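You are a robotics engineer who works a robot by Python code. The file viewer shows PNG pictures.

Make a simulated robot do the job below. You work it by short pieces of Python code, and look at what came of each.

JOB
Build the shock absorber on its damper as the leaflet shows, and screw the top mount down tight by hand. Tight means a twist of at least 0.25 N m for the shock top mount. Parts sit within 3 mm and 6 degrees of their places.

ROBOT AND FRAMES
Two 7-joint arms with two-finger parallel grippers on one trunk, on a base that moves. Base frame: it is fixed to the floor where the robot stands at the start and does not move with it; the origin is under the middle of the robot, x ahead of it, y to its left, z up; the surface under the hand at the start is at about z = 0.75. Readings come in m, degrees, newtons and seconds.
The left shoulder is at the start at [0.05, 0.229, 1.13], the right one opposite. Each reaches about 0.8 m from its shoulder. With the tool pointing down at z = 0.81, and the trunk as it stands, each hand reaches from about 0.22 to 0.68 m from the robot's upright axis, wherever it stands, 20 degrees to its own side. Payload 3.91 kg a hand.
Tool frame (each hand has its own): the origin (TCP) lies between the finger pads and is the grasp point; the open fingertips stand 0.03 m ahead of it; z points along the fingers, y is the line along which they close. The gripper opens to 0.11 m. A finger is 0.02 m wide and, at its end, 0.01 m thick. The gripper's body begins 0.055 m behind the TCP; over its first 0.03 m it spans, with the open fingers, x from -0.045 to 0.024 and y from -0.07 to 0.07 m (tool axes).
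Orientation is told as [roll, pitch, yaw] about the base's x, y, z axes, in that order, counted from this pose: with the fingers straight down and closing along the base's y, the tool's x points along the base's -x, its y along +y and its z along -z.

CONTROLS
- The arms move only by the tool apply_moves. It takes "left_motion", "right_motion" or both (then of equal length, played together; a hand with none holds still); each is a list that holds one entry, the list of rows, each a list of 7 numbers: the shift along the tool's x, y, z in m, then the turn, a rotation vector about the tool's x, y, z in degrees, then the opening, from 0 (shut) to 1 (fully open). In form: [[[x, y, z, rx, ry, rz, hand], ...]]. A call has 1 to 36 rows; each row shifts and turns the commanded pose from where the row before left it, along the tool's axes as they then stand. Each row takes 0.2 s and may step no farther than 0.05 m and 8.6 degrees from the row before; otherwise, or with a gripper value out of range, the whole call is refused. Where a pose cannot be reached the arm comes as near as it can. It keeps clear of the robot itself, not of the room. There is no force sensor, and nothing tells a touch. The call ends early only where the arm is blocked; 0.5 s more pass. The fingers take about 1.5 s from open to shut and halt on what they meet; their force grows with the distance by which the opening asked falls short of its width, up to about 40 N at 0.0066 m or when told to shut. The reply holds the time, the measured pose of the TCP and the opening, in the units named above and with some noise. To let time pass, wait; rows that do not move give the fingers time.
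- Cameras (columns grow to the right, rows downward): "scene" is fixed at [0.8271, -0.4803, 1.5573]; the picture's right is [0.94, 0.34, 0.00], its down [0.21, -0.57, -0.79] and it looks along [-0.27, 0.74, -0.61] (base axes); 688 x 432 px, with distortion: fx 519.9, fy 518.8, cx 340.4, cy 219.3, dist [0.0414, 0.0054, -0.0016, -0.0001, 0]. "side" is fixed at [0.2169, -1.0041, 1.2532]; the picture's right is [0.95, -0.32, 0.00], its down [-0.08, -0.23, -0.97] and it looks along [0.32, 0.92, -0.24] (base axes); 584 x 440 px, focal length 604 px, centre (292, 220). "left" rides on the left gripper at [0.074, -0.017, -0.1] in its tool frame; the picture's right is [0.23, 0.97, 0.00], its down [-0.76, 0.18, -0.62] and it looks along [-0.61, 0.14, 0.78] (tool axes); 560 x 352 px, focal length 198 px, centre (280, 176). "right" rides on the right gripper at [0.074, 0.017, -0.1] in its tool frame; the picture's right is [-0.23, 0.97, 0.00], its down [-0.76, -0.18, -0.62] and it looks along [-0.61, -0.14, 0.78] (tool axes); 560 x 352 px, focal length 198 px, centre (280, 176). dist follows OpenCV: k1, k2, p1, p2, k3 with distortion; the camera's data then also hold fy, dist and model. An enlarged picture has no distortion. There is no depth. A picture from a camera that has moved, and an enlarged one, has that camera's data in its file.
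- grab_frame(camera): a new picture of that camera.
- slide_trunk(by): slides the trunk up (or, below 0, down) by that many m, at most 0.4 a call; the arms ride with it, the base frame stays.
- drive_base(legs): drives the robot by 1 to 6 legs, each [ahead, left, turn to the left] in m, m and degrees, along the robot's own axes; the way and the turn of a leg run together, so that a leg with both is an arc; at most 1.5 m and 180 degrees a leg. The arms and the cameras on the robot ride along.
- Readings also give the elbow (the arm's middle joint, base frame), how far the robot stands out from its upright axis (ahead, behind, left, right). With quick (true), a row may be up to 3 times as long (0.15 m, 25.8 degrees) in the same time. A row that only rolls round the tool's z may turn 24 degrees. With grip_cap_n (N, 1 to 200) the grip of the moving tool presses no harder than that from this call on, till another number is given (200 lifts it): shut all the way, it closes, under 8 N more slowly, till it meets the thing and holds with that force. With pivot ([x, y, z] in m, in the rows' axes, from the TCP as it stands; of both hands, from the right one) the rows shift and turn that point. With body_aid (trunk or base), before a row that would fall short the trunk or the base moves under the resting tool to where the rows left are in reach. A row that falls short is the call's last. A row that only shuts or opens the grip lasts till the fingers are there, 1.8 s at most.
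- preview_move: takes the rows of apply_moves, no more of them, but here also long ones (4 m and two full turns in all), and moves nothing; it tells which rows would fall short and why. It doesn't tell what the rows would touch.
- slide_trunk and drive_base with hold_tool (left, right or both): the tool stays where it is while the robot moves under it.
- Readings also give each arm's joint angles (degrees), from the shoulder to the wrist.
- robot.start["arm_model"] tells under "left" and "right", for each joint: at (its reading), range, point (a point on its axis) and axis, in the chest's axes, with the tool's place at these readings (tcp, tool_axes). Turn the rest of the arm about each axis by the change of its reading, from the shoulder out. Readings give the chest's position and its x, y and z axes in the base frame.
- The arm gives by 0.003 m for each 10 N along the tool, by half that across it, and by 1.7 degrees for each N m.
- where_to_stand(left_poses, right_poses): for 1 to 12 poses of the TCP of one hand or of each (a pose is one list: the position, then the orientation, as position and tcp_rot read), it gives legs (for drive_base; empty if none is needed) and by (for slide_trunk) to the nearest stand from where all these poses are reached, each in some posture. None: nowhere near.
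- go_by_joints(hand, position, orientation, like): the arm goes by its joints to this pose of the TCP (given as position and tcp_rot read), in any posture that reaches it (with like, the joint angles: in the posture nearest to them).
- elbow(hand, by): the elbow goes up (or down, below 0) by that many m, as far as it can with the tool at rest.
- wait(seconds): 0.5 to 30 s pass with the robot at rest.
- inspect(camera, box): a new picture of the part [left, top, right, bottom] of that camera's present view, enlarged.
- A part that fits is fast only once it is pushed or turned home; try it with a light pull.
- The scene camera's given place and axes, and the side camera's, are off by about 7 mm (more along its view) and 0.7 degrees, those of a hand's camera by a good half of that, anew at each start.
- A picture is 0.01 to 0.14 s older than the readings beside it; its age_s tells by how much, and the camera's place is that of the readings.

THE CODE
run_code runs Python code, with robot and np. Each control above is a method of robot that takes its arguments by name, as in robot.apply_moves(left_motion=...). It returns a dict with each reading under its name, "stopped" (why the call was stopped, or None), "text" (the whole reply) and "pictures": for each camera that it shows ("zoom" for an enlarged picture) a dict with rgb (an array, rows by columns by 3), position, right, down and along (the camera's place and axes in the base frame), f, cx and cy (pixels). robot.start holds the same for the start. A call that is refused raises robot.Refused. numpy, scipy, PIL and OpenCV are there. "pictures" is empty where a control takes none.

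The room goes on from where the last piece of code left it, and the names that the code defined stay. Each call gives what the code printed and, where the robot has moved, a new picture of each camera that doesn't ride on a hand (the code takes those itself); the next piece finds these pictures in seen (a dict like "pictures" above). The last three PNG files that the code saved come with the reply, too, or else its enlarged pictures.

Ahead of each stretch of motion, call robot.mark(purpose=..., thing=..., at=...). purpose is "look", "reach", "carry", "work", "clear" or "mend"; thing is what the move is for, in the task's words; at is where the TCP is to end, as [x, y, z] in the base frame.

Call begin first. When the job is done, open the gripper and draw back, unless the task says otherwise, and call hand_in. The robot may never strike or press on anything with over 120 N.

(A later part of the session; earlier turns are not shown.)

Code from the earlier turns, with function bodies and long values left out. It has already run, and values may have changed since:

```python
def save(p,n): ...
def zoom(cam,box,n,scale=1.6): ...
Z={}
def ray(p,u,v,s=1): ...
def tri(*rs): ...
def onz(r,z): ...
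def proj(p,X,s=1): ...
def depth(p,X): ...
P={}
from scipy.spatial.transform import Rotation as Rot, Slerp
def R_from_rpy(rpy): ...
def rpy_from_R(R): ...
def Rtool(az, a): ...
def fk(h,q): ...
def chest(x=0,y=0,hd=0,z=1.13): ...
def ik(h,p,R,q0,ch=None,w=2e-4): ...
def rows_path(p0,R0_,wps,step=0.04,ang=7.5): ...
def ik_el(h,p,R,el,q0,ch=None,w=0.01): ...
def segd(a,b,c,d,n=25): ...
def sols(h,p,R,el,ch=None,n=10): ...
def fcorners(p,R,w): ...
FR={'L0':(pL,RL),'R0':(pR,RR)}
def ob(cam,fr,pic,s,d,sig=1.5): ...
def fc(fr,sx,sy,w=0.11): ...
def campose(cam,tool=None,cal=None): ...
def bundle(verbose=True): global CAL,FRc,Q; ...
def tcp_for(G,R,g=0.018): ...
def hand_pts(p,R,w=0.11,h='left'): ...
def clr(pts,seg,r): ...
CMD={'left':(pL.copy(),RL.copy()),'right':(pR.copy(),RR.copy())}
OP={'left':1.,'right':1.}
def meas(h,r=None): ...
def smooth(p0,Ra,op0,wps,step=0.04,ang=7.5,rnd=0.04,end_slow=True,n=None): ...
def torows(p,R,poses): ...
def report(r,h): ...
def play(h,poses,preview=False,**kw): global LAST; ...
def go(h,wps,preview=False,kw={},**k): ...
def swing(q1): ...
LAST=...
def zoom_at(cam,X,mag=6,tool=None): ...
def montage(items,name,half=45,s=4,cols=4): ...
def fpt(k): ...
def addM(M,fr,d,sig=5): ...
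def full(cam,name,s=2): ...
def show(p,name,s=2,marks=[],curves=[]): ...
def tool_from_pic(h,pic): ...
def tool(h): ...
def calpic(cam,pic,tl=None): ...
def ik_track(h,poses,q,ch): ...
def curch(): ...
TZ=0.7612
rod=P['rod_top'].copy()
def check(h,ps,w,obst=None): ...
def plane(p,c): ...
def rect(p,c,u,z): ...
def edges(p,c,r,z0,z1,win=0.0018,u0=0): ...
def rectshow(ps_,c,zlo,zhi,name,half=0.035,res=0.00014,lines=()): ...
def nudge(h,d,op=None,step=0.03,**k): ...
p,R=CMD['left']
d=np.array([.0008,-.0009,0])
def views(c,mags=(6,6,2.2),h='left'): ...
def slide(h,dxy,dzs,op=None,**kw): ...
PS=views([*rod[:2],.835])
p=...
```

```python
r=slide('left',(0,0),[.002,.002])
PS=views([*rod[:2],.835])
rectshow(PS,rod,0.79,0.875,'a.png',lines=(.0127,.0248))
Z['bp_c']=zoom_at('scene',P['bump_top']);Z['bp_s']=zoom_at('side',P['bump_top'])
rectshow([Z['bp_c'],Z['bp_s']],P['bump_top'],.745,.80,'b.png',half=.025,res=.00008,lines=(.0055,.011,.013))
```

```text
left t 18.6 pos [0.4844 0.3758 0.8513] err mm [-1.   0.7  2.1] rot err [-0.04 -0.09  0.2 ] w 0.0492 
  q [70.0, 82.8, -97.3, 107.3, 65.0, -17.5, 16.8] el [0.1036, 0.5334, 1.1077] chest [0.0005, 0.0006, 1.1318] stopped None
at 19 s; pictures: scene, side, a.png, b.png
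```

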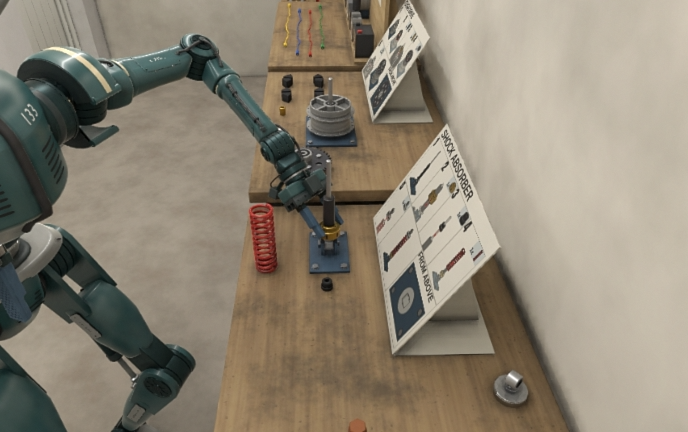

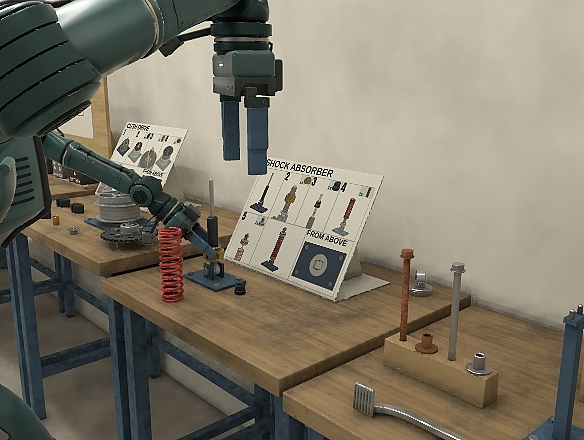

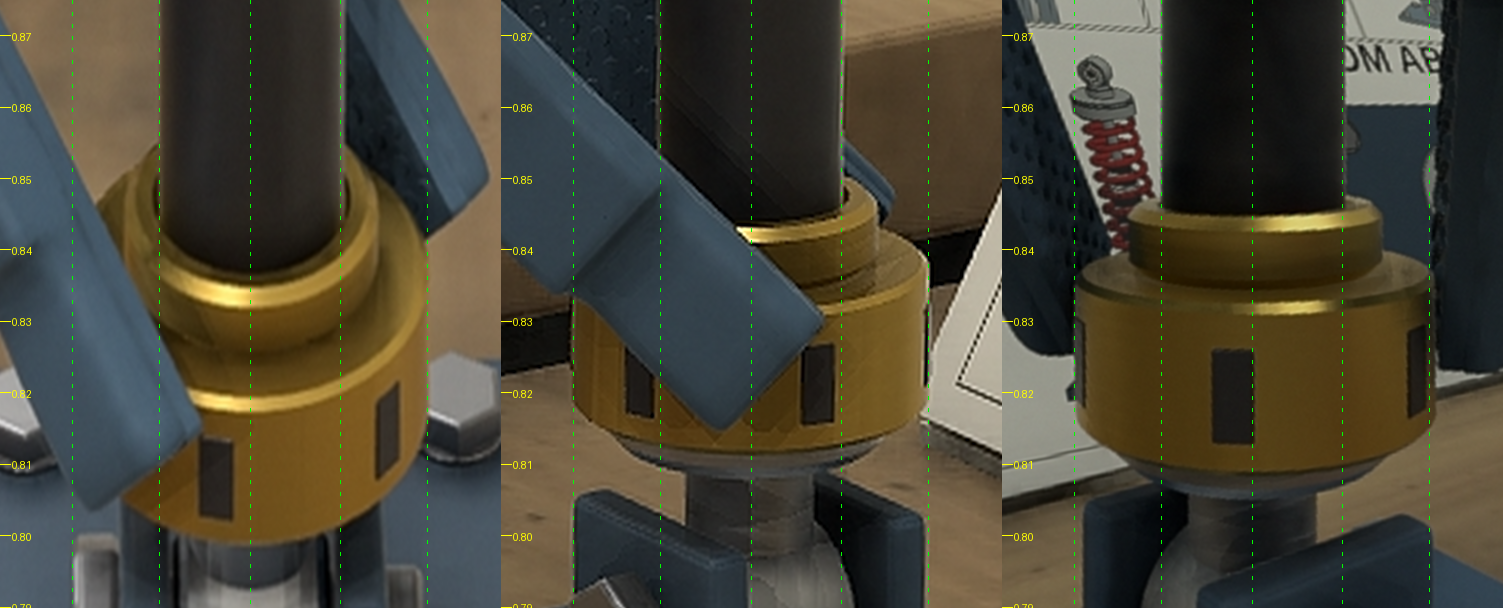

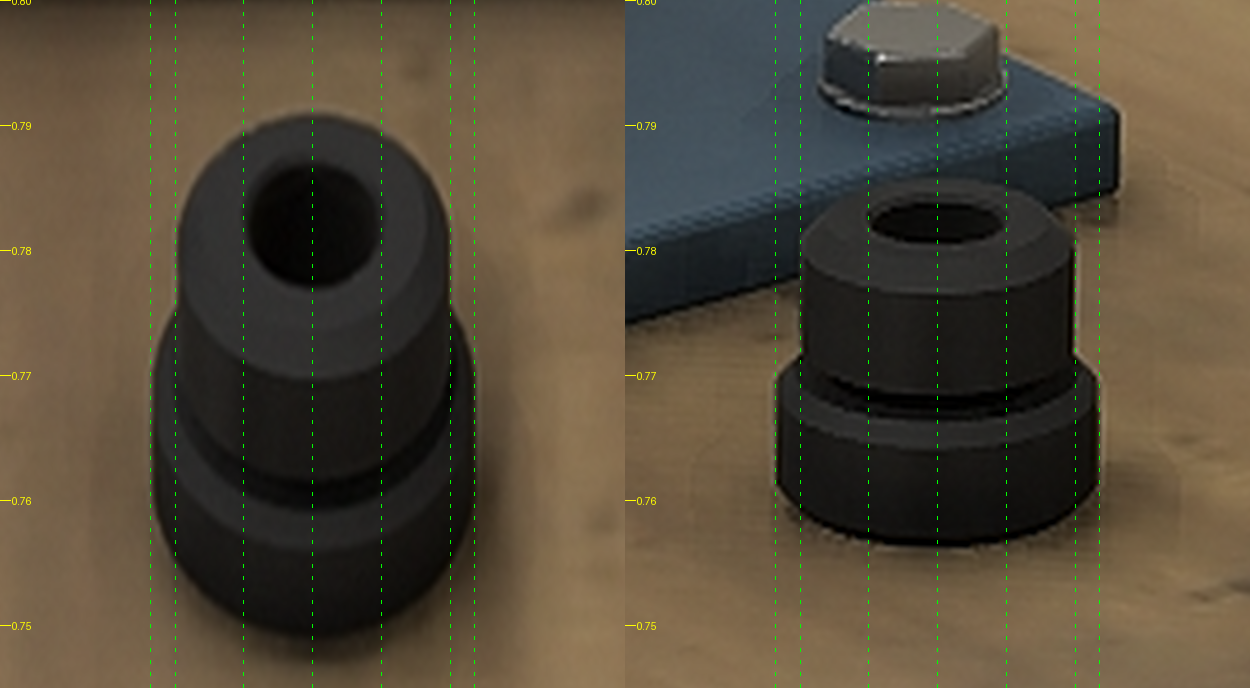

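```python
gb=0.020;ab=56;Rb=Rtool(42,ab)
apex=(0.03-gb)*np.sin(np.radians(ab))+0.01*np.cos(np.radians(ab))
Gb=np.array([*P['bump_top'][:2],0.7713+apex]);pb=tcp_for(Gb,Rb,gb)
def W(G,az,a,op,g=0.018): R=Rtool(az,a);return (tcp_for(G,R,g),R,op)
wps=[W([.455,.388,.90],-22,44,.6),W([.44,.35,.985],-8,50,.5),W([.495,.255,.95],32,56,.42),(pb+[-.006,-.006,.05],Rb,.42)]
ps=smooth(*CMD['left'],.6,wps,rnd=0.04)
psb=ps+smooth(*ps[-1],[(pb,Rb,.42)],step=.02)
check('left',psb,.06)
play('left',psb,preview=True);
```

```text
[0.473 0.38  0.868] [ 72.  86. -97. 110.  70. -20.  12.] e0.0000 el [0.09 0.54 1.12] hand: rod 0.026 spr 0.044 arm: rod 0.165 spr 0.162
[0.454 0.386 0.9  ] [ 75.  92. -95. 116.  75. -26.   9.] e0.0002 el [0.06 0.54 1.13] hand: rod 0.031 spr 0.048 arm: rod 0.184 spr 0.188
[0.441 0.381 0.933] [ 78.  95. -91. 121.  73. -34.  16.] e0.0000 el [0.04 0.54 1.13] hand: rod 0.031 spr 0.051 arm: rod 0.199 spr 0.208
[0.434 0.367 0.967] [ 82.  94. -87. 127.  69. -46.  28.] e0.0000 el [0.05 0.54 1.13] hand: rod 0.027 spr 0.048 arm: rod 0.213 spr 0.225
[0.433 0.349 0.988] [ 84.  91. -84. 130.  66. -57.  40.] e0.0000 el [0.07 0.54 1.13] hand: rod 0.022 spr 0.054 arm: rod 0.223 spr 0.234
[0.44  0.332 0.992] [ 85.  85. -83. 131.  61. -66.  52.] e0.0000 el [0.1  0.54 1.13] hand: rod 0.017 spr 0.060 arm: rod 0.223 spr 0.229
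[0.45  0.313 0.986] [ 85.  77. -84. 130.  57. -73.  65.] e0.0000 el [0.14 0.53 1.13] hand: rod 0.015 spr 0.068 arm: rod 0.218 spr 0.217
[0.461 0.295 0.98 ] [ 85.  70. -84. 128.  54. -81.  75.] e0.0000 el [0.18 0.51 1.12] hand: rod 0.023 spr 0.077 arm: rod 0.217 spr 0.210
[0.471 0.277 0.974] [ 85.  62. -85. 125.  53. -88.  84.] e0.0000 el [0.21 0.49 1.12] hand: rod 0.036 spr 0.067 arm: rod 0.215 spr 0.205
[0.482 0.26  0.965] [ 84.  55. -85. 121.  52. -93.  92.] e0.0000 el [0.24 0.47 1.11] hand: rod 0.050 spr 0.061 arm: rod 0.206 spr 0.197
[0.492 0.251 0.942] [ 82.  51. -87. 116.  50. -95.  98.] e0.0001 el [0.26 0.46 1.1 ] hand: rod 0.058 spr 0.054 arm: rod 0.191 spr 0.177
[0.503 0.25  0.908] [ 79.  48. -89. 112.  47. -93. 101.] e0.0000 el [0.27 0.45 1.09] hand: rod 0.059 spr 0.027 arm: rod 0.173 spr 0.148
[0.514 0.251 0.87 ] [ 75.  45. -91. 106.  44. -90. 104.] e0.0000 el [0.28 0.43 1.07] hand: rod 0.059 spr 0.023 arm: rod 0.158 spr 0.118
[0.519 0.251 0.852] [ 74.  43. -91. 103.  42. -89. 106.] e0.0000 el [0.28 0.43 1.06] hand: rod 0.060 spr 0.027 arm: rod 0.153 spr 0.103
[0.521 0.252 0.842] [ 73.  43. -92. 102.  42. -88. 106.] e0.0000 el [0.28 0.43 1.06] hand: rod 0.059 spr 0.026 arm: rod 0.151 spr 0.095
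[0.523 0.254 0.826] [ 71.  43. -93. 100.  40. -86. 106.] e0.0000 el [0.28 0.42 1.05] hand: rod 0.058 spr 0.026 arm: rod 0.149 spr 0.082
[0.525 0.256 0.81 ] [ 70.  42. -93.  98.  39. -84. 107.] e0.0000 el [0.28 0.42 1.05] hand: rod 0.056 spr 0.026 arm: rod 0.148 spr 0.070
[0.525 0.257 0.802] [ 69.  42. -94.  97.  38. -83. 107.] e0.0000 el [0.28 0.42 1.04] hand: rod 0.056 spr 0.026 arm: rod 0.148 spr 0.063
18 every row is in reach
at 19 s; pictures: scene, side
```

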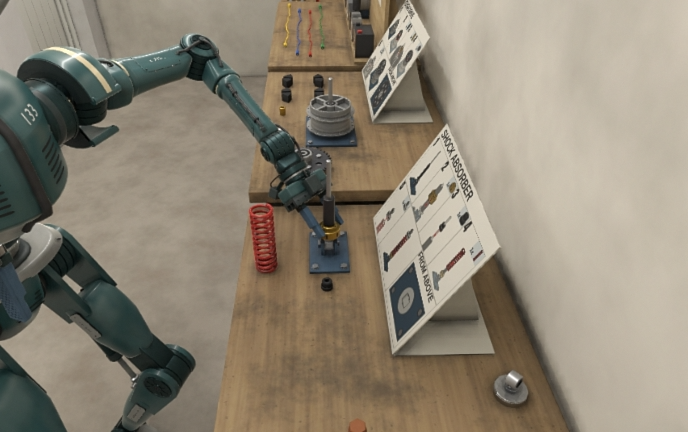

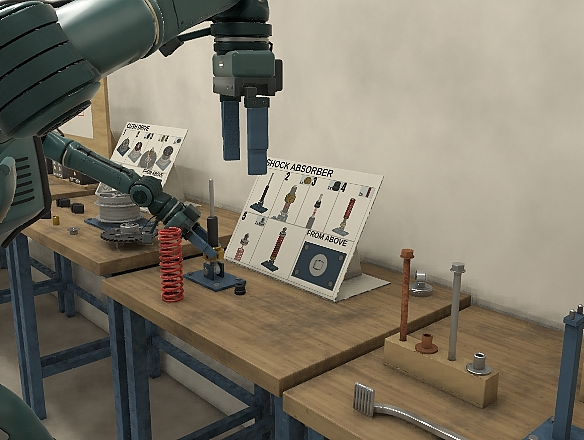

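```python
gb=0.020;ab=60;Rb=Rtool(48,ab)
apex=(0.03-gb)*np.sin(np.radians(ab))+0.01*np.cos(np.radians(ab))
Gb=np.array([*P['bump_top'][:2],0.7713+apex]);pb=tcp_for(Gb,Rb,gb)
wps=[W([.452,.39,.90],-22,44,.6),W([.425,.335,.99],-10,52,.5),W([.50,.24,.96],38,60,.42),(pb+[-.003,-.005,.04],Rb,.42)]
ps=smooth(*CMD['left'],.6,wps,rnd=0.04)
psb=ps+smooth(*ps[-1],[(pb,Rb,.42)],step=.02)
check('left',psb,.06)
play('left',psb,preview=True);
```

```text
[0.472 0.381 0.868] [ 72.  86. -97. 110.  70. -20.  12.] e0.0000 el [0.09 0.54 1.12] hand: rod 0.027 spr 0.045 arm: rod 0.166 spr 0.162
[0.451 0.387 0.899] [ 75.  92. -95. 116.  76. -25.   8.] e0.0000 el [0.06 0.54 1.13] hand: rod 0.032 spr 0.050 arm: rod 0.186 spr 0.189
[0.436 0.382 0.93 ] [ 78.  95. -92. 122.  74. -34.  13.] e0.0000 el [0.04 0.54 1.13] hand: rod 0.033 spr 0.049 arm: rod 0.202 spr 0.209
[0.426 0.364 0.962] [ 81.  95. -87. 127.  71. -45.  24.] e0.0000 el [0.04 0.54 1.13] hand: rod 0.029 spr 0.037 arm: rod 0.216 spr 0.224
[0.42  0.344 0.989] [ 84.  93. -83. 132.  70. -56.  34.] e0.0000 el [0.06 0.54 1.13] hand: rod 0.030 spr 0.043 arm: rod 0.232 spr 0.240
[0.423 0.327 1.   ] [ 86.  87. -82. 133.  67. -66.  46.] e0.0000 el [0.09 0.54 1.13] hand: rod 0.031 spr 0.053 arm: rod 0.238 spr 0.243
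[0.434 0.311 0.997] [ 86.  80. -82. 132.  63. -73.  58.] e0.0000 el [0.12 0.53 1.13] hand: rod 0.029 spr 0.059 arm: rod 0.234 spr 0.235
[0.446 0.296 0.993] [ 86.  73. -82. 130.  60. -80.  69.] e0.0001 el [0.16 0.52 1.13] hand: rod 0.031 spr 0.070 arm: rod 0.230 spr 0.228
[0.458 0.28  0.988] [ 86.  66. -83. 127.  59. -86.  78.] e0.0000 el [0.19 0.5  1.13] hand: rod 0.038 spr 0.068 arm: rod 0.227 spr 0.223
[0.47  0.265 0.984] [ 86.  59. -83. 123.  58. -92.  86.] e0.0000 el [0.23 0.49 1.12] hand: rod 0.049 spr 0.064 arm: rod 0.220 spr 0.218
[0.481 0.249 0.979] [ 86.  53. -84. 118.  58. -97.  94.] e0.0000 el [0.25 0.46 1.12] hand: rod 0.062 spr 0.064 arm: rod 0.211 spr 0.213
[0.492 0.24  0.965] [ 85.  48. -85. 113.  58. -99.  99.] e0.0001 el [0.27 0.45 1.11] hand: rod 0.070 spr 0.065 arm: rod 0.198 spr 0.200
[0.502 0.24  0.936] [ 82.  46. -86. 110.  55. -97. 103.] e0.0000 el [0.28 0.44 1.1 ] hand: rod 0.071 spr 0.057 arm: rod 0.180 spr 0.177
[0.511 0.245 0.899] [ 79.  44. -88. 106.  52. -94. 105.] e0.0000 el [0.28 0.43 1.09] hand: rod 0.067 spr 0.034 arm: rod 0.162 spr 0.147
[0.52  0.25  0.861] [ 75.  43. -90. 101.  49. -91. 107.] e0.0000 el [0.28 0.42 1.07] hand: rod 0.063 spr 0.034 arm: rod 0.148 spr 0.117
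[0.524 0.252 0.842] [ 74.  41. -91.  98.  47. -89. 108.] e0.0000 el [0.29 0.42 1.06] hand: rod 0.061 spr 0.037 arm: rod 0.143 spr 0.103
[0.525 0.253 0.835] [ 73.  41. -91.  97.  47. -88. 108.] e0.0002 el [0.29 0.42 1.06] hand: rod 0.060 spr 0.037 arm: rod 0.142 spr 0.097
[0.526 0.255 0.822] [ 72.  41. -92.  96.  46. -87. 109.] e0.0000 el [0.29 0.42 1.05] hand: rod 0.059 spr 0.036 arm: rod 0.140 spr 0.087
[0.527 0.256 0.809] [ 71.  40. -92.  94.  45. -85. 109.] e0.0000 el [0.29 0.42 1.05] hand: rod 0.057 spr 0.036 arm: rod 0.140 spr 0.077
[0.527 0.257 0.802] [ 70.  40. -93.  94.  44. -84. 109.] e0.0001 el [0.28 0.41 1.05] hand: rod 0.057 spr 0.036 arm: rod 0.140 spr 0.072
20 every row is in reach
at 19 s; pictures: scene, side
```

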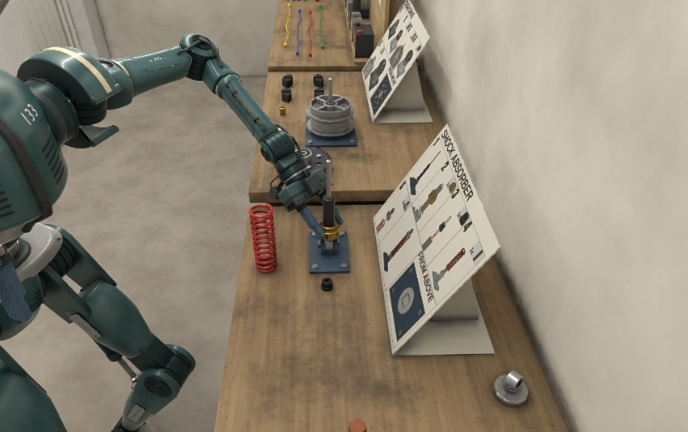

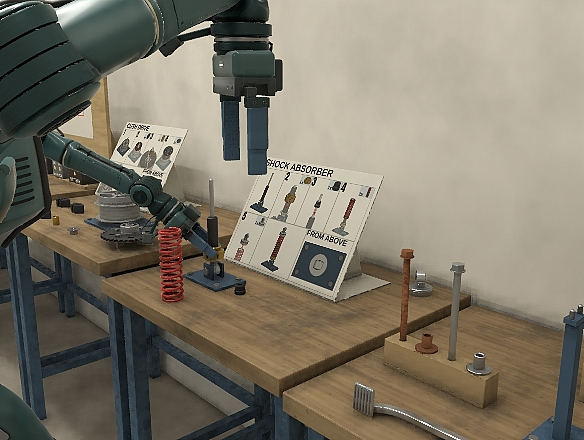

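```python
robot.mark(purpose='clear',thing='collar',at=ps[2][0].tolist())
r=play('left',[(*CMD['left'],.6)])
robot.mark(purpose='reach',thing='bump stop',at=pb.tolist())
r=play('left',ps)
PS=views(P['bump_top']-[0,0,.01],(6,6,4))
rectshow(PS,P['bump_top'],.745,.85,'a.png',lines=(.0053,.0109,.0128))
rectshow([zoom_at('scene',[*rod[:2],.835]),zoom_at('side',[*rod[:2],.835])],rod,0.79,0.875,'b.png',lines=(.0127,.0248))
full('left','c.png');
```

```text
left t 19.3 pos [0.4858 0.3751 0.8502] err mm [ 0.4 -0.   1. ] rot err [-0.04 -0.09 -0.3 ] w 0.0661 
  q [70.1, 82.6, -97.6, 107.0, 66.5, -17.1, 15.0] el [0.1022, 0.5322, 1.1081] chest [0.0007, 0.0005, 1.1317] stopped None
left t 23.0 pos [0.5224 0.2528 0.8437] err mm [-1.7  0.8  1.4] rot err [ 0.02 -0.13  0.15] w 0.0462 
  q [75.2, 41.6, -93.1, 97.9, 48.3, -88.0, 109.4] el [0.2863, 0.4194, 1.0713] chest [-0.0007, 0.0003, 1.1345] stopped None
at 23 s; pictures: scene, side, a.png, b.png, c.png
```

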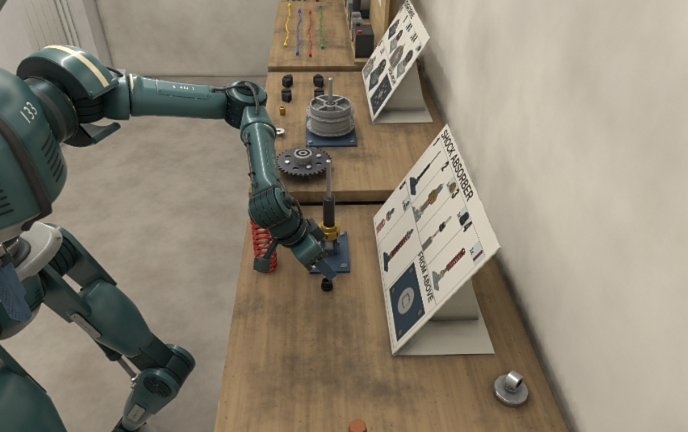

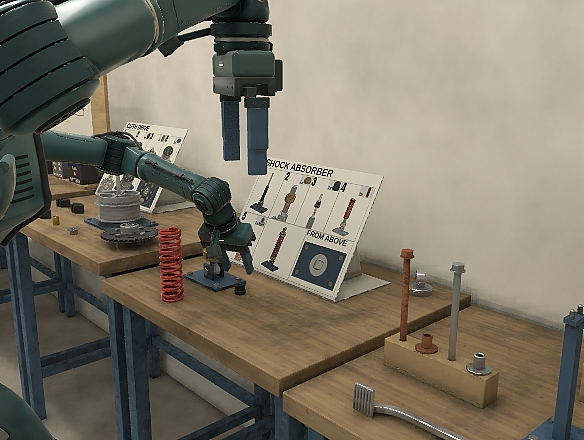

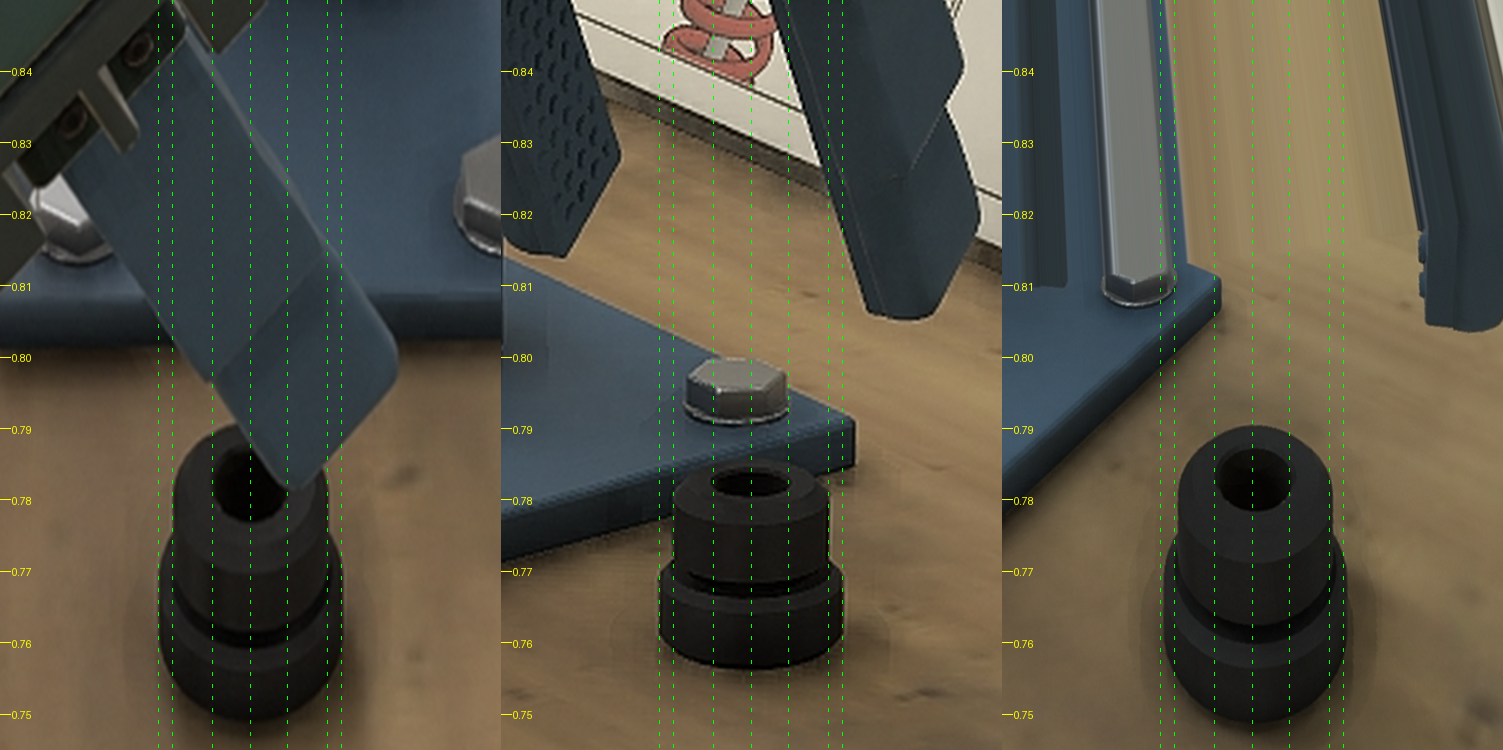

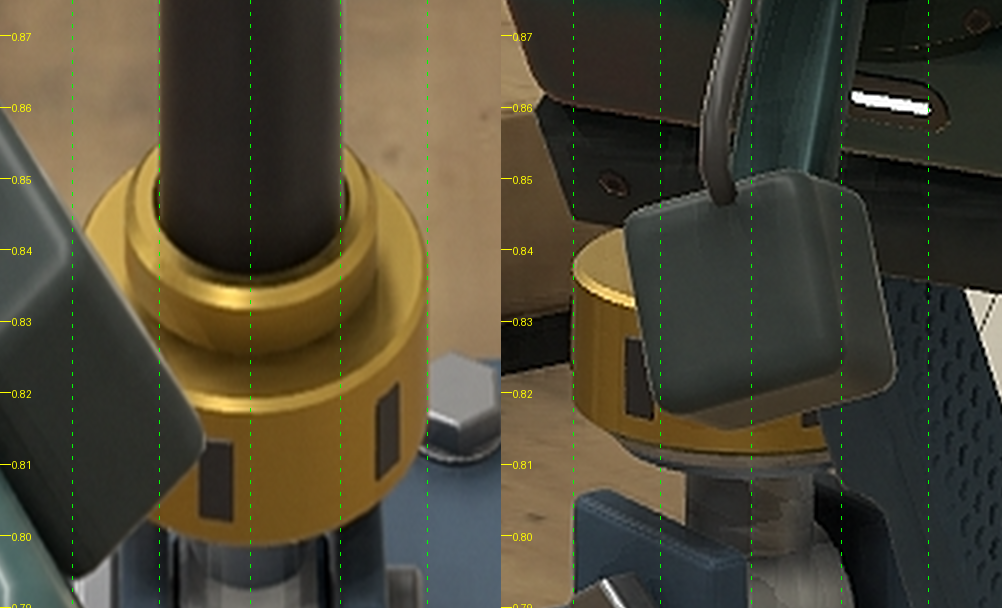

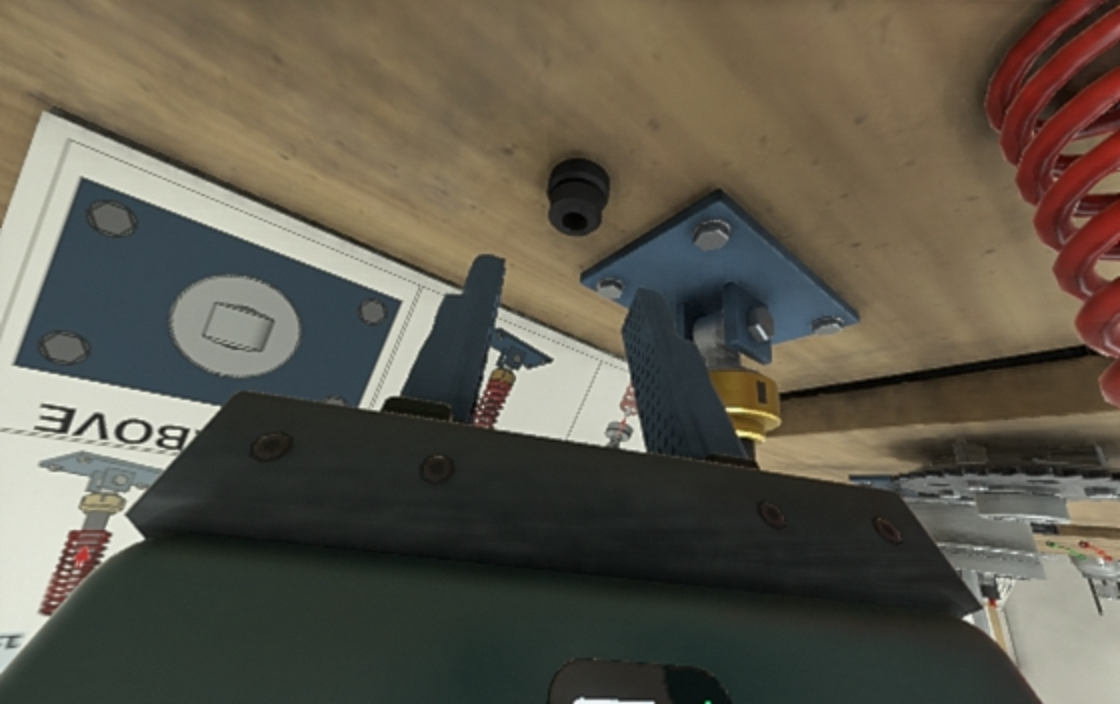

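```python
def fingershow(h,cam,name,mag=6,s=2,tl=None):
    p,R=tl or CMD[h];w=LAST[h+'_width'];pic=zoom_at(cam,p+R[:,2]*.025,mag);cv=[]
    for sy in(-1,1):
        c=[np.array([x,sy*w/2,z]) for x,z in((-.01,0),(-.01,.03),(.01,.03),(.01,0))]
        for a,b in zip(c[:-1],c[1:]): cv.append(p+(a+np.linspace(0,1,15)[:,None]*(b-a))@R.T)
    show(pic,name,s,curves=cv);return pic
fingershow('left','side','a.png');print(tool('left')[0]-CMD['left'][0])
```

```text
[-0.0011  0.001   0.0016]
at 23 s; pictures: a.png
```

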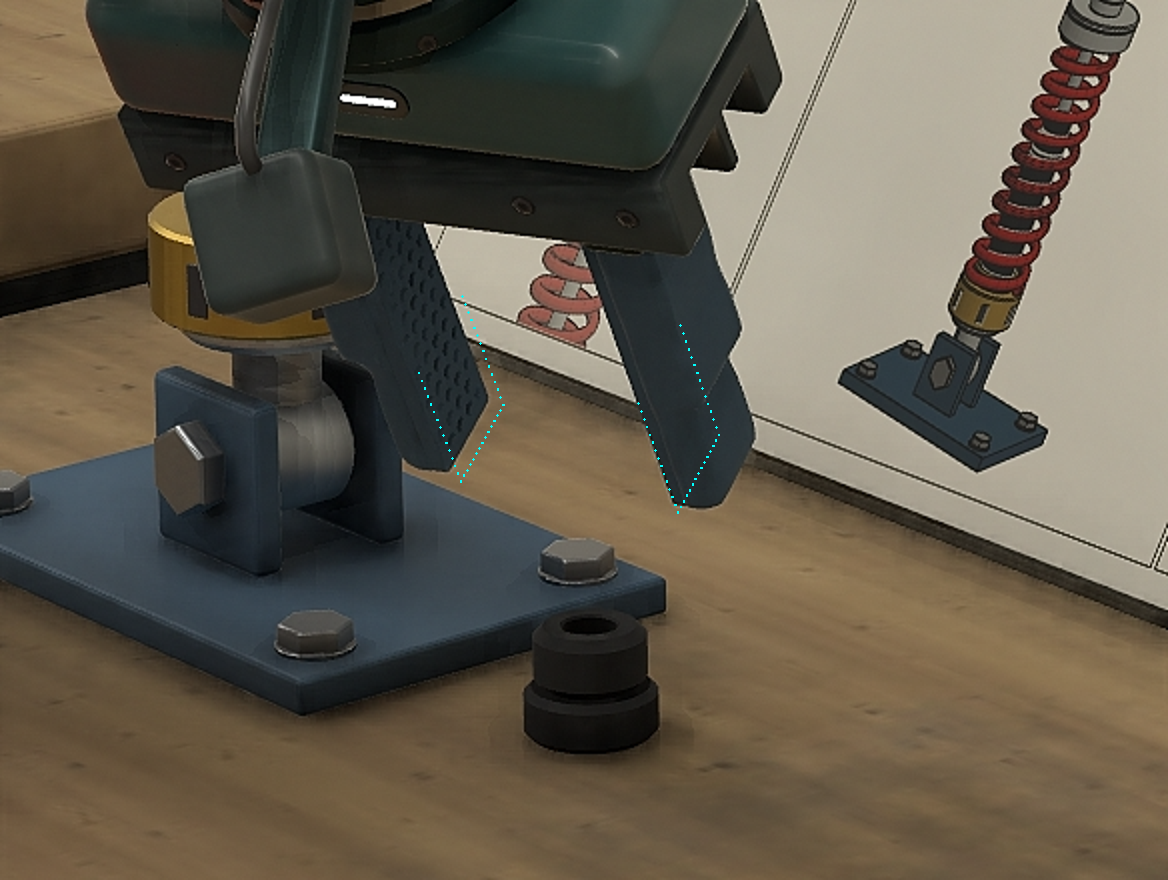

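```python
r=go('left',[(pb+[.0012,-.0008,-.001],Rb,.42)],step=.016)
def best(h): 
    a=tool(h);b=meas(h);return (a[0]+b[0])/2,Rot.from_matrix([a[1],b[1]]).mean().as_matrix()
print('from wanted',(best('left')[0]-pb)*1000)
fingershow('left','side','a.png',tl=best('left'))
rectshow(views(P['bump_top']-[0,0,.01],(6,6,3)),P['bump_top'],.745,.82,'b.png',lines=(.0053,.0109,.0128))
```

```text
left t 24.2 pos [0.527  0.257  0.8011] err mm [-1.3  0.8 -0.2] rot err [-0.04 -0.2   0.1 ] w 0.0462 
  q [70.9, 40.1, -94.2, 93.1, 44.7, -83.3, 109.6] el [0.2843, 0.4135, 1.0491] chest [-0.0006, 0.0003, 1.1345] stopped None
from wanted [ 0.3624  0.4322 -0.9673]
at 24 s; pictures: scene, side, a.png, b.png
```

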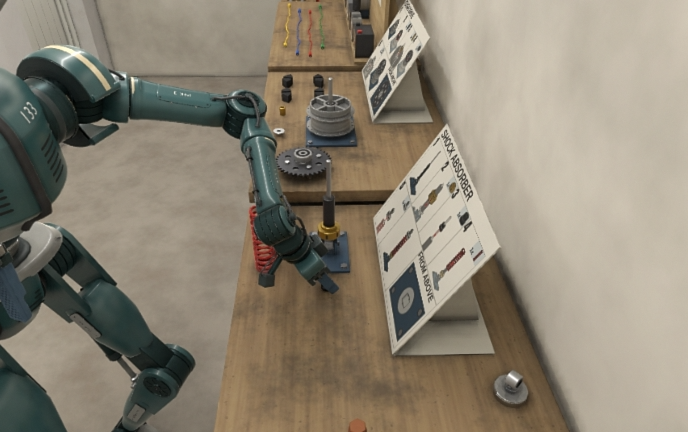

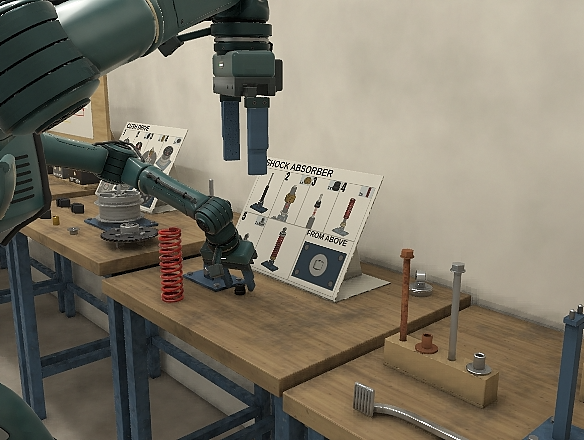

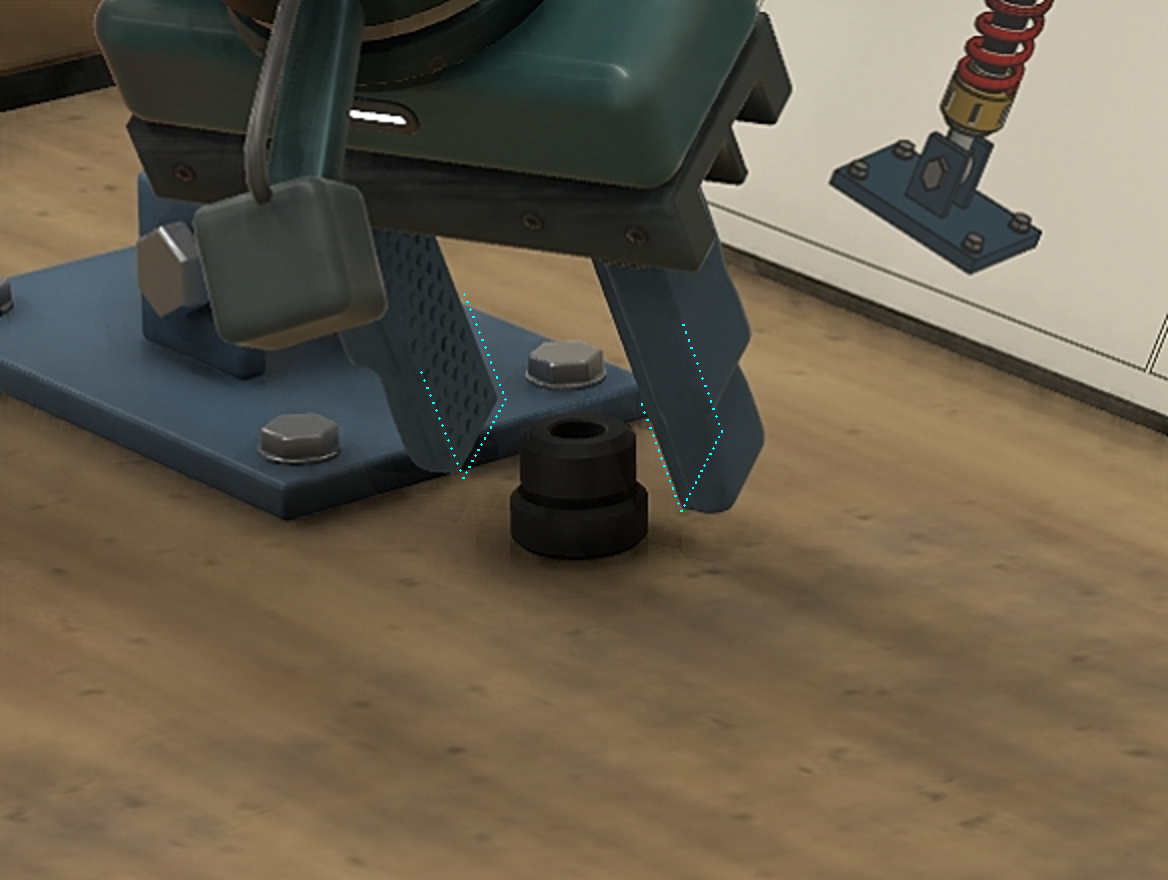

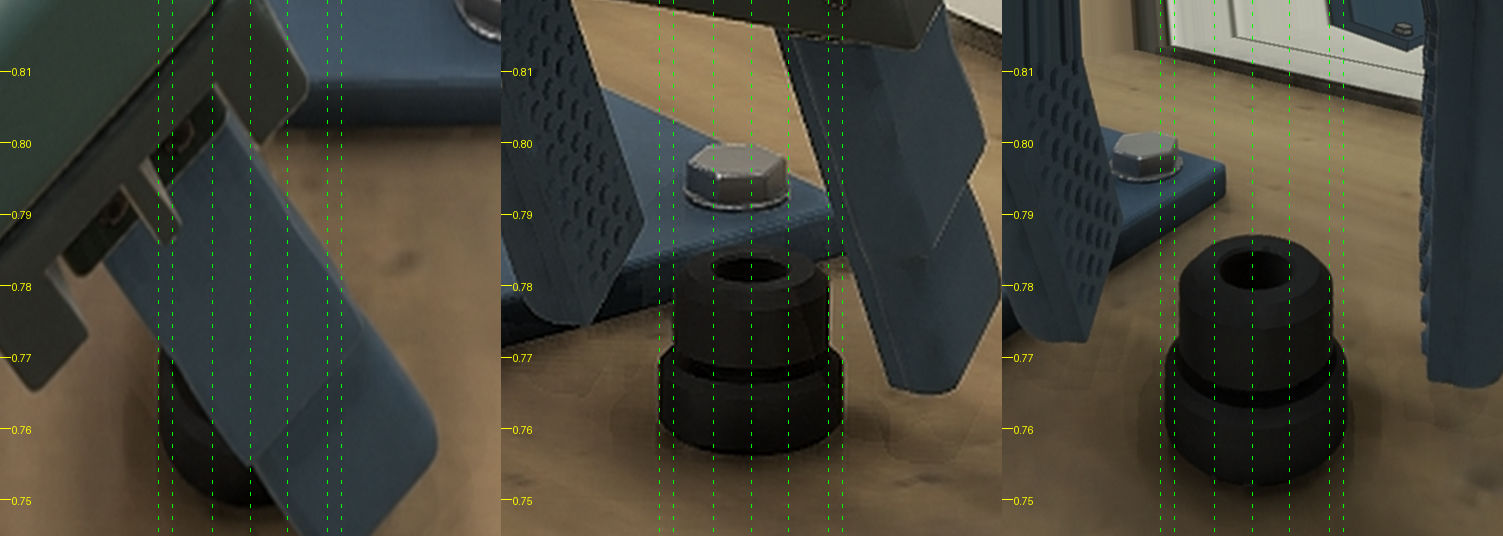

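```python
r=play('left',[(*CMD['left'],0)],grip_cap_n=25)
PS=views(P['bump_top']-[0,0,.01],(6,6,4))
rectshow(PS,P['bump_top'],.745,.82,'b.png',lines=(.0053,.0109,.0128))
show(PS[2],'a.png',2)
Rh=Rtool(-10,60);Gh=np.array([rod[0],rod[1],rod[2]+(Gb[2]-0.001-TZ)+0.016])
wps=[(CMD['left'][0]+[0,0,.10],Rb,0),W([.515,.275,1.045],25,60,0,gb),(tcp_for(Gh+[0,0,.012],Rh,gb),Rh,0),(tcp_for(Gh,Rh,gb),Rh,0)]
ps=smooth(*CMD['left'],0,wps,rnd=0.045)
psb=ps+smooth(*ps[-1],[(ps[-1][0]-[0,0,.107],Rh,0)])
check('left',psb,.022);play('left',psb,preview=True);
```

```text
left t 25.7 pos [0.527  0.2572 0.8011] err mm [-1.3  1.  -0.2] rot err [-0.04 -0.2   0.1 ] w 0.021 
  q [70.9, 40.1, -94.2, 93.1, 44.7, -83.3, 109.6] el [0.2843, 0.4135, 1.0491] chest [-0.0006, 0.0003, 1.1345] stopped None
[0.528 0.256 0.824] [ 73.  41. -93.  95.  47. -86. 109.] e0.0000 el [0.29 0.42 1.06] hand: rod 0.068 spr 0.037 arm: rod 0.139 spr 0.091
[0.528 0.256 0.862] [ 77.  42. -91.  98.  50. -89. 107.] e0.0000 el [0.29 0.42 1.08] hand: rod 0.068 spr 0.039 arm: rod 0.143 spr 0.121
[0.527 0.257 0.9  ] [ 80.  44. -90. 101.  53. -92. 104.] e0.0000 el [0.28 0.43 1.09] hand: rod 0.066 spr 0.045 arm: rod 0.153 spr 0.151
[0.523 0.26  0.938] [ 84.  46. -88. 104.  56. -94. 100.] e0.0000 el [0.28 0.44 1.11] hand: rod 0.061 spr 0.065 arm: rod 0.169 spr 0.181
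[0.518 0.263 0.976] [ 87.  49. -86. 107.  59. -95.  94.] e0.0002 el [0.27 0.45 1.13] hand: rod 0.061 spr 0.097 arm: rod 0.189 spr 0.211
[0.513 0.266 1.014] [ 91.  51. -83. 109.  63. -96.  87.] e0.0000 el [0.26 0.46 1.14] hand: rod 0.063 spr 0.115 arm: rod 0.213 spr 0.241
[0.508 0.273 1.044] [ 94.  54. -81. 111.  67. -96.  79.] e0.0000 el [0.25 0.47 1.15] hand: rod 0.059 spr 0.133 arm: rod 0.233 spr 0.267
[0.503 0.287 1.062] [ 96.  58. -79. 111.  70. -94.  70.] e0.0000 el [0.23 0.48 1.16] hand: rod 0.053 spr 0.147 arm: rod 0.245 spr 0.284
[0.499 0.306 1.067] [ 96.  63. -78. 112.  72. -90.  60.] e0.0000 el [0.21 0.5  1.15] hand: rod 0.040 spr 0.154 arm: rod 0.249 spr 0.293
[0.495 0.327 1.07 ] [ 95.  68. -77. 112.  76. -86.  49.] e0.0001 el [0.18 0.51 1.15] hand: rod 0.032 spr 0.153 arm: rod 0.250 spr 0.303
[0.491 0.348 1.073] [ 95.  72. -76. 110.  80. -83.  37.] e0.0000 el [0.16 0.52 1.15] hand: rod 0.034 spr 0.155 arm: rod 0.251 spr 0.313
[0.488 0.367 1.073] [ 94.  75. -75. 108.  84. -80.  25.] e0.0000 el [0.15 0.52 1.15] hand: rod 0.035 spr 0.157 arm: rod 0.252 spr 0.323
[0.487 0.372 1.064] [ 93.  77. -76. 108.  85. -78.  22.] e0.0000 el [0.14 0.53 1.14] hand: rod 0.027 spr 0.152 arm: rod 0.244 spr 0.319
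[0.487 0.372 1.044] [ 91.  78. -77. 109.  83. -75.  22.] e0.0000 el [0.14 0.53 1.14] hand: rod 0.011 spr 0.137 arm: rod 0.226 spr 0.302
[0.487 0.372 1.009] [ 87.  79. -80. 110.  81. -70.  23.] e0.0000 el [0.13 0.53 1.13] hand: rod 0.010 spr 0.117 arm: rod 0.196 spr 0.270
[0.487 0.372 0.975] [ 84.  79. -82. 111.  78. -64.  24.] e0.0000 el [0.13 0.53 1.13] hand: rod 0.010 spr 0.097 arm: rod 0.168 spr 0.239
[0.487 0.372 0.957] [ 82.  79. -83. 111.  76. -62.  25.] e0.0000 el [0.13 0.53 1.13] hand: rod 0.010 spr 0.081 arm: rod 0.155 spr 0.223
17 every row is in reach
at 26 s; pictures: scene, side, b.png, a.png
```

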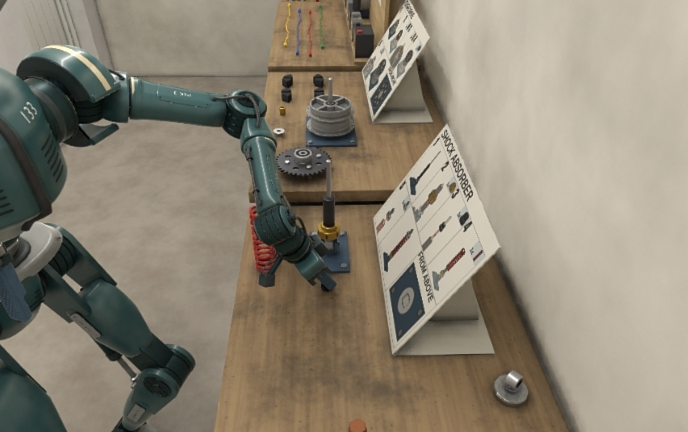

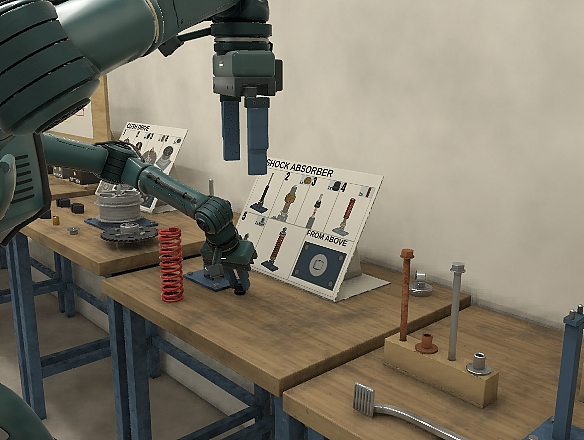

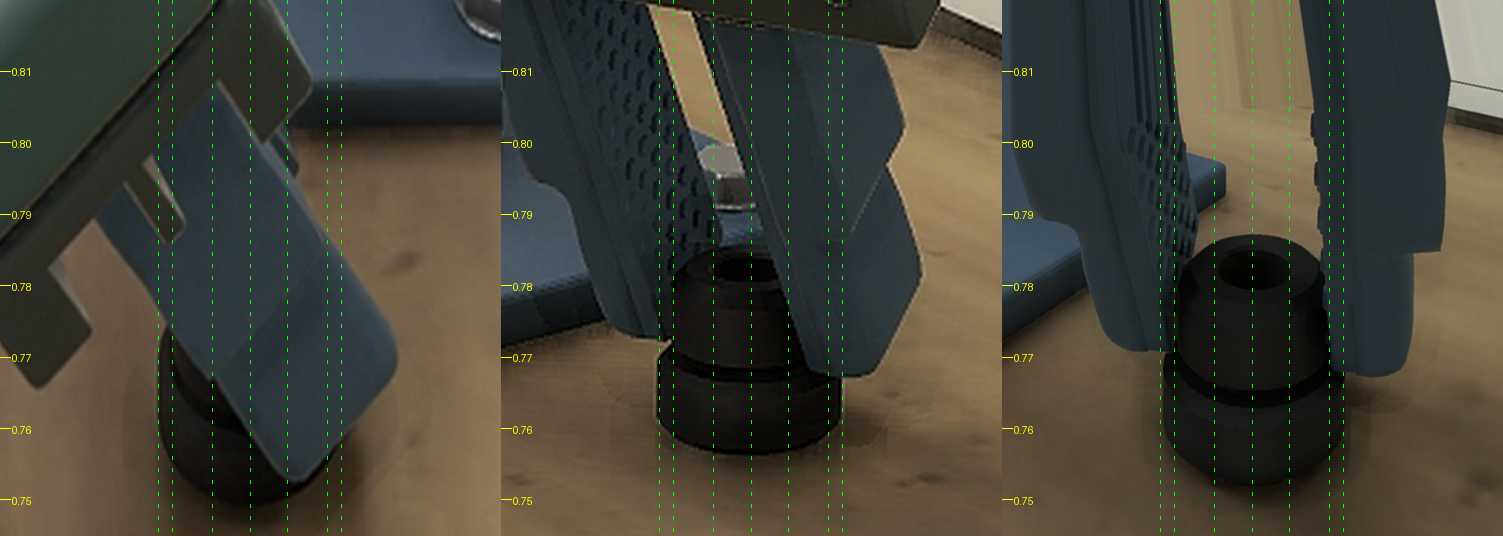

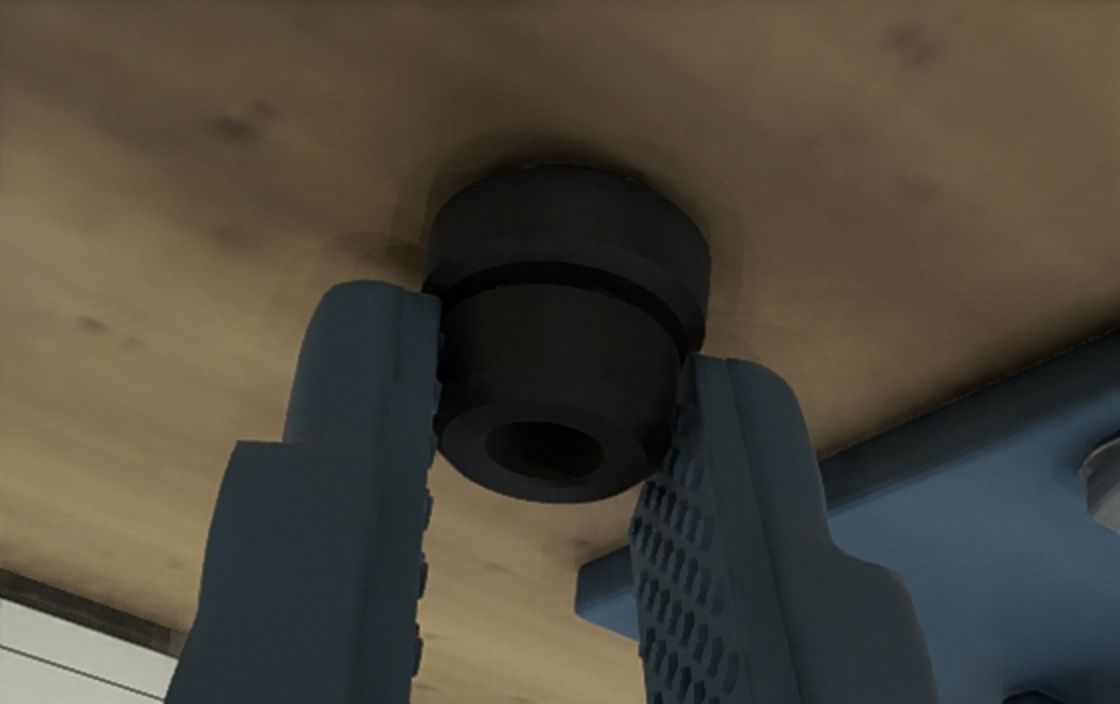

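```python
robot.mark(purpose='carry',thing='bump stop',at=psb[-1][0].tolist())
r=play('left',ps)
PS=views(rod+[0,0,.012],(6,6,3))
rectshow(PS,rod,.98,1.06,'a.png',lines=(.00485,.0109,.0128),half=.025,res=.0001)
def bumpmeas(PS,zb,zr):
    for p in PS:
        print('dir',plane(p,rod)[0],'rod',np.array(edges(p,rod,.005,*zr)[:2])*1000)
        for r_,z0,z1 in((.0128,zb+.002,zb+.004),(.0128,zb+.004,zb+.007),(.0109,zb+.012,zb+.018)):
            a=edges(p,rod,r_,z0,z1,win=.0025);print('   ',r_,round(z0,4),np.array(a[:2])*1000,np.array(a[2])*1000)
bumpmeas(PS,rod[2]+.016,(.992,1.004))
```

```text
left t 28.7 pos [0.4875 0.3715 1.0622] err mm [ 0.9 -1.  -2.1] rot err [ 0.17 -0.03  0.  ] w 0.021 
  q [93.4, 76.5, -75.7, 108.1, 85.0, -78.6, 22.0] el [0.1383, 0.5243, 1.1385] chest [0.0002, 0.0003, 1.1297] stopped None
dir [0.9297 0.3683 0.    ] rod [0.105  4.9849]
    0.0128 1.0262 [-1.0897 13.8784] [-14.97  12.79]
    0.0128 1.0282 [ 0.9348 11.854 ] [-10.92  12.79]
    0.0109 1.0362 [ 0.4999 10.4793] [-9.98 10.98]
dir [ 0.9808 -0.1949  0.    ] rod [0.   4.88]
    0.0128 1.0262 [ 0.14   13.0094] [-12.87  13.15]
    0.0128 1.0282 [ 0.08   12.8895] [-12.81  12.97]
    0.0109 1.0362 [ 0.575  11.2746] [-10.7   11.85]
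dir [ 0.001 -1.     0.   ] rod [0.4792 4.8759]
    0.0128 1.0262 [ 1.0283 12.8163] [-11.85  13.93]
    0.0128 1.0282 [ 0.005  11.7687] [-11.82  11.83]
    0.0109 1.0362 [ 0.3772 10.3813] [-10.04  10.8 ]
at 29 s; pictures: scene, side, a.png
```

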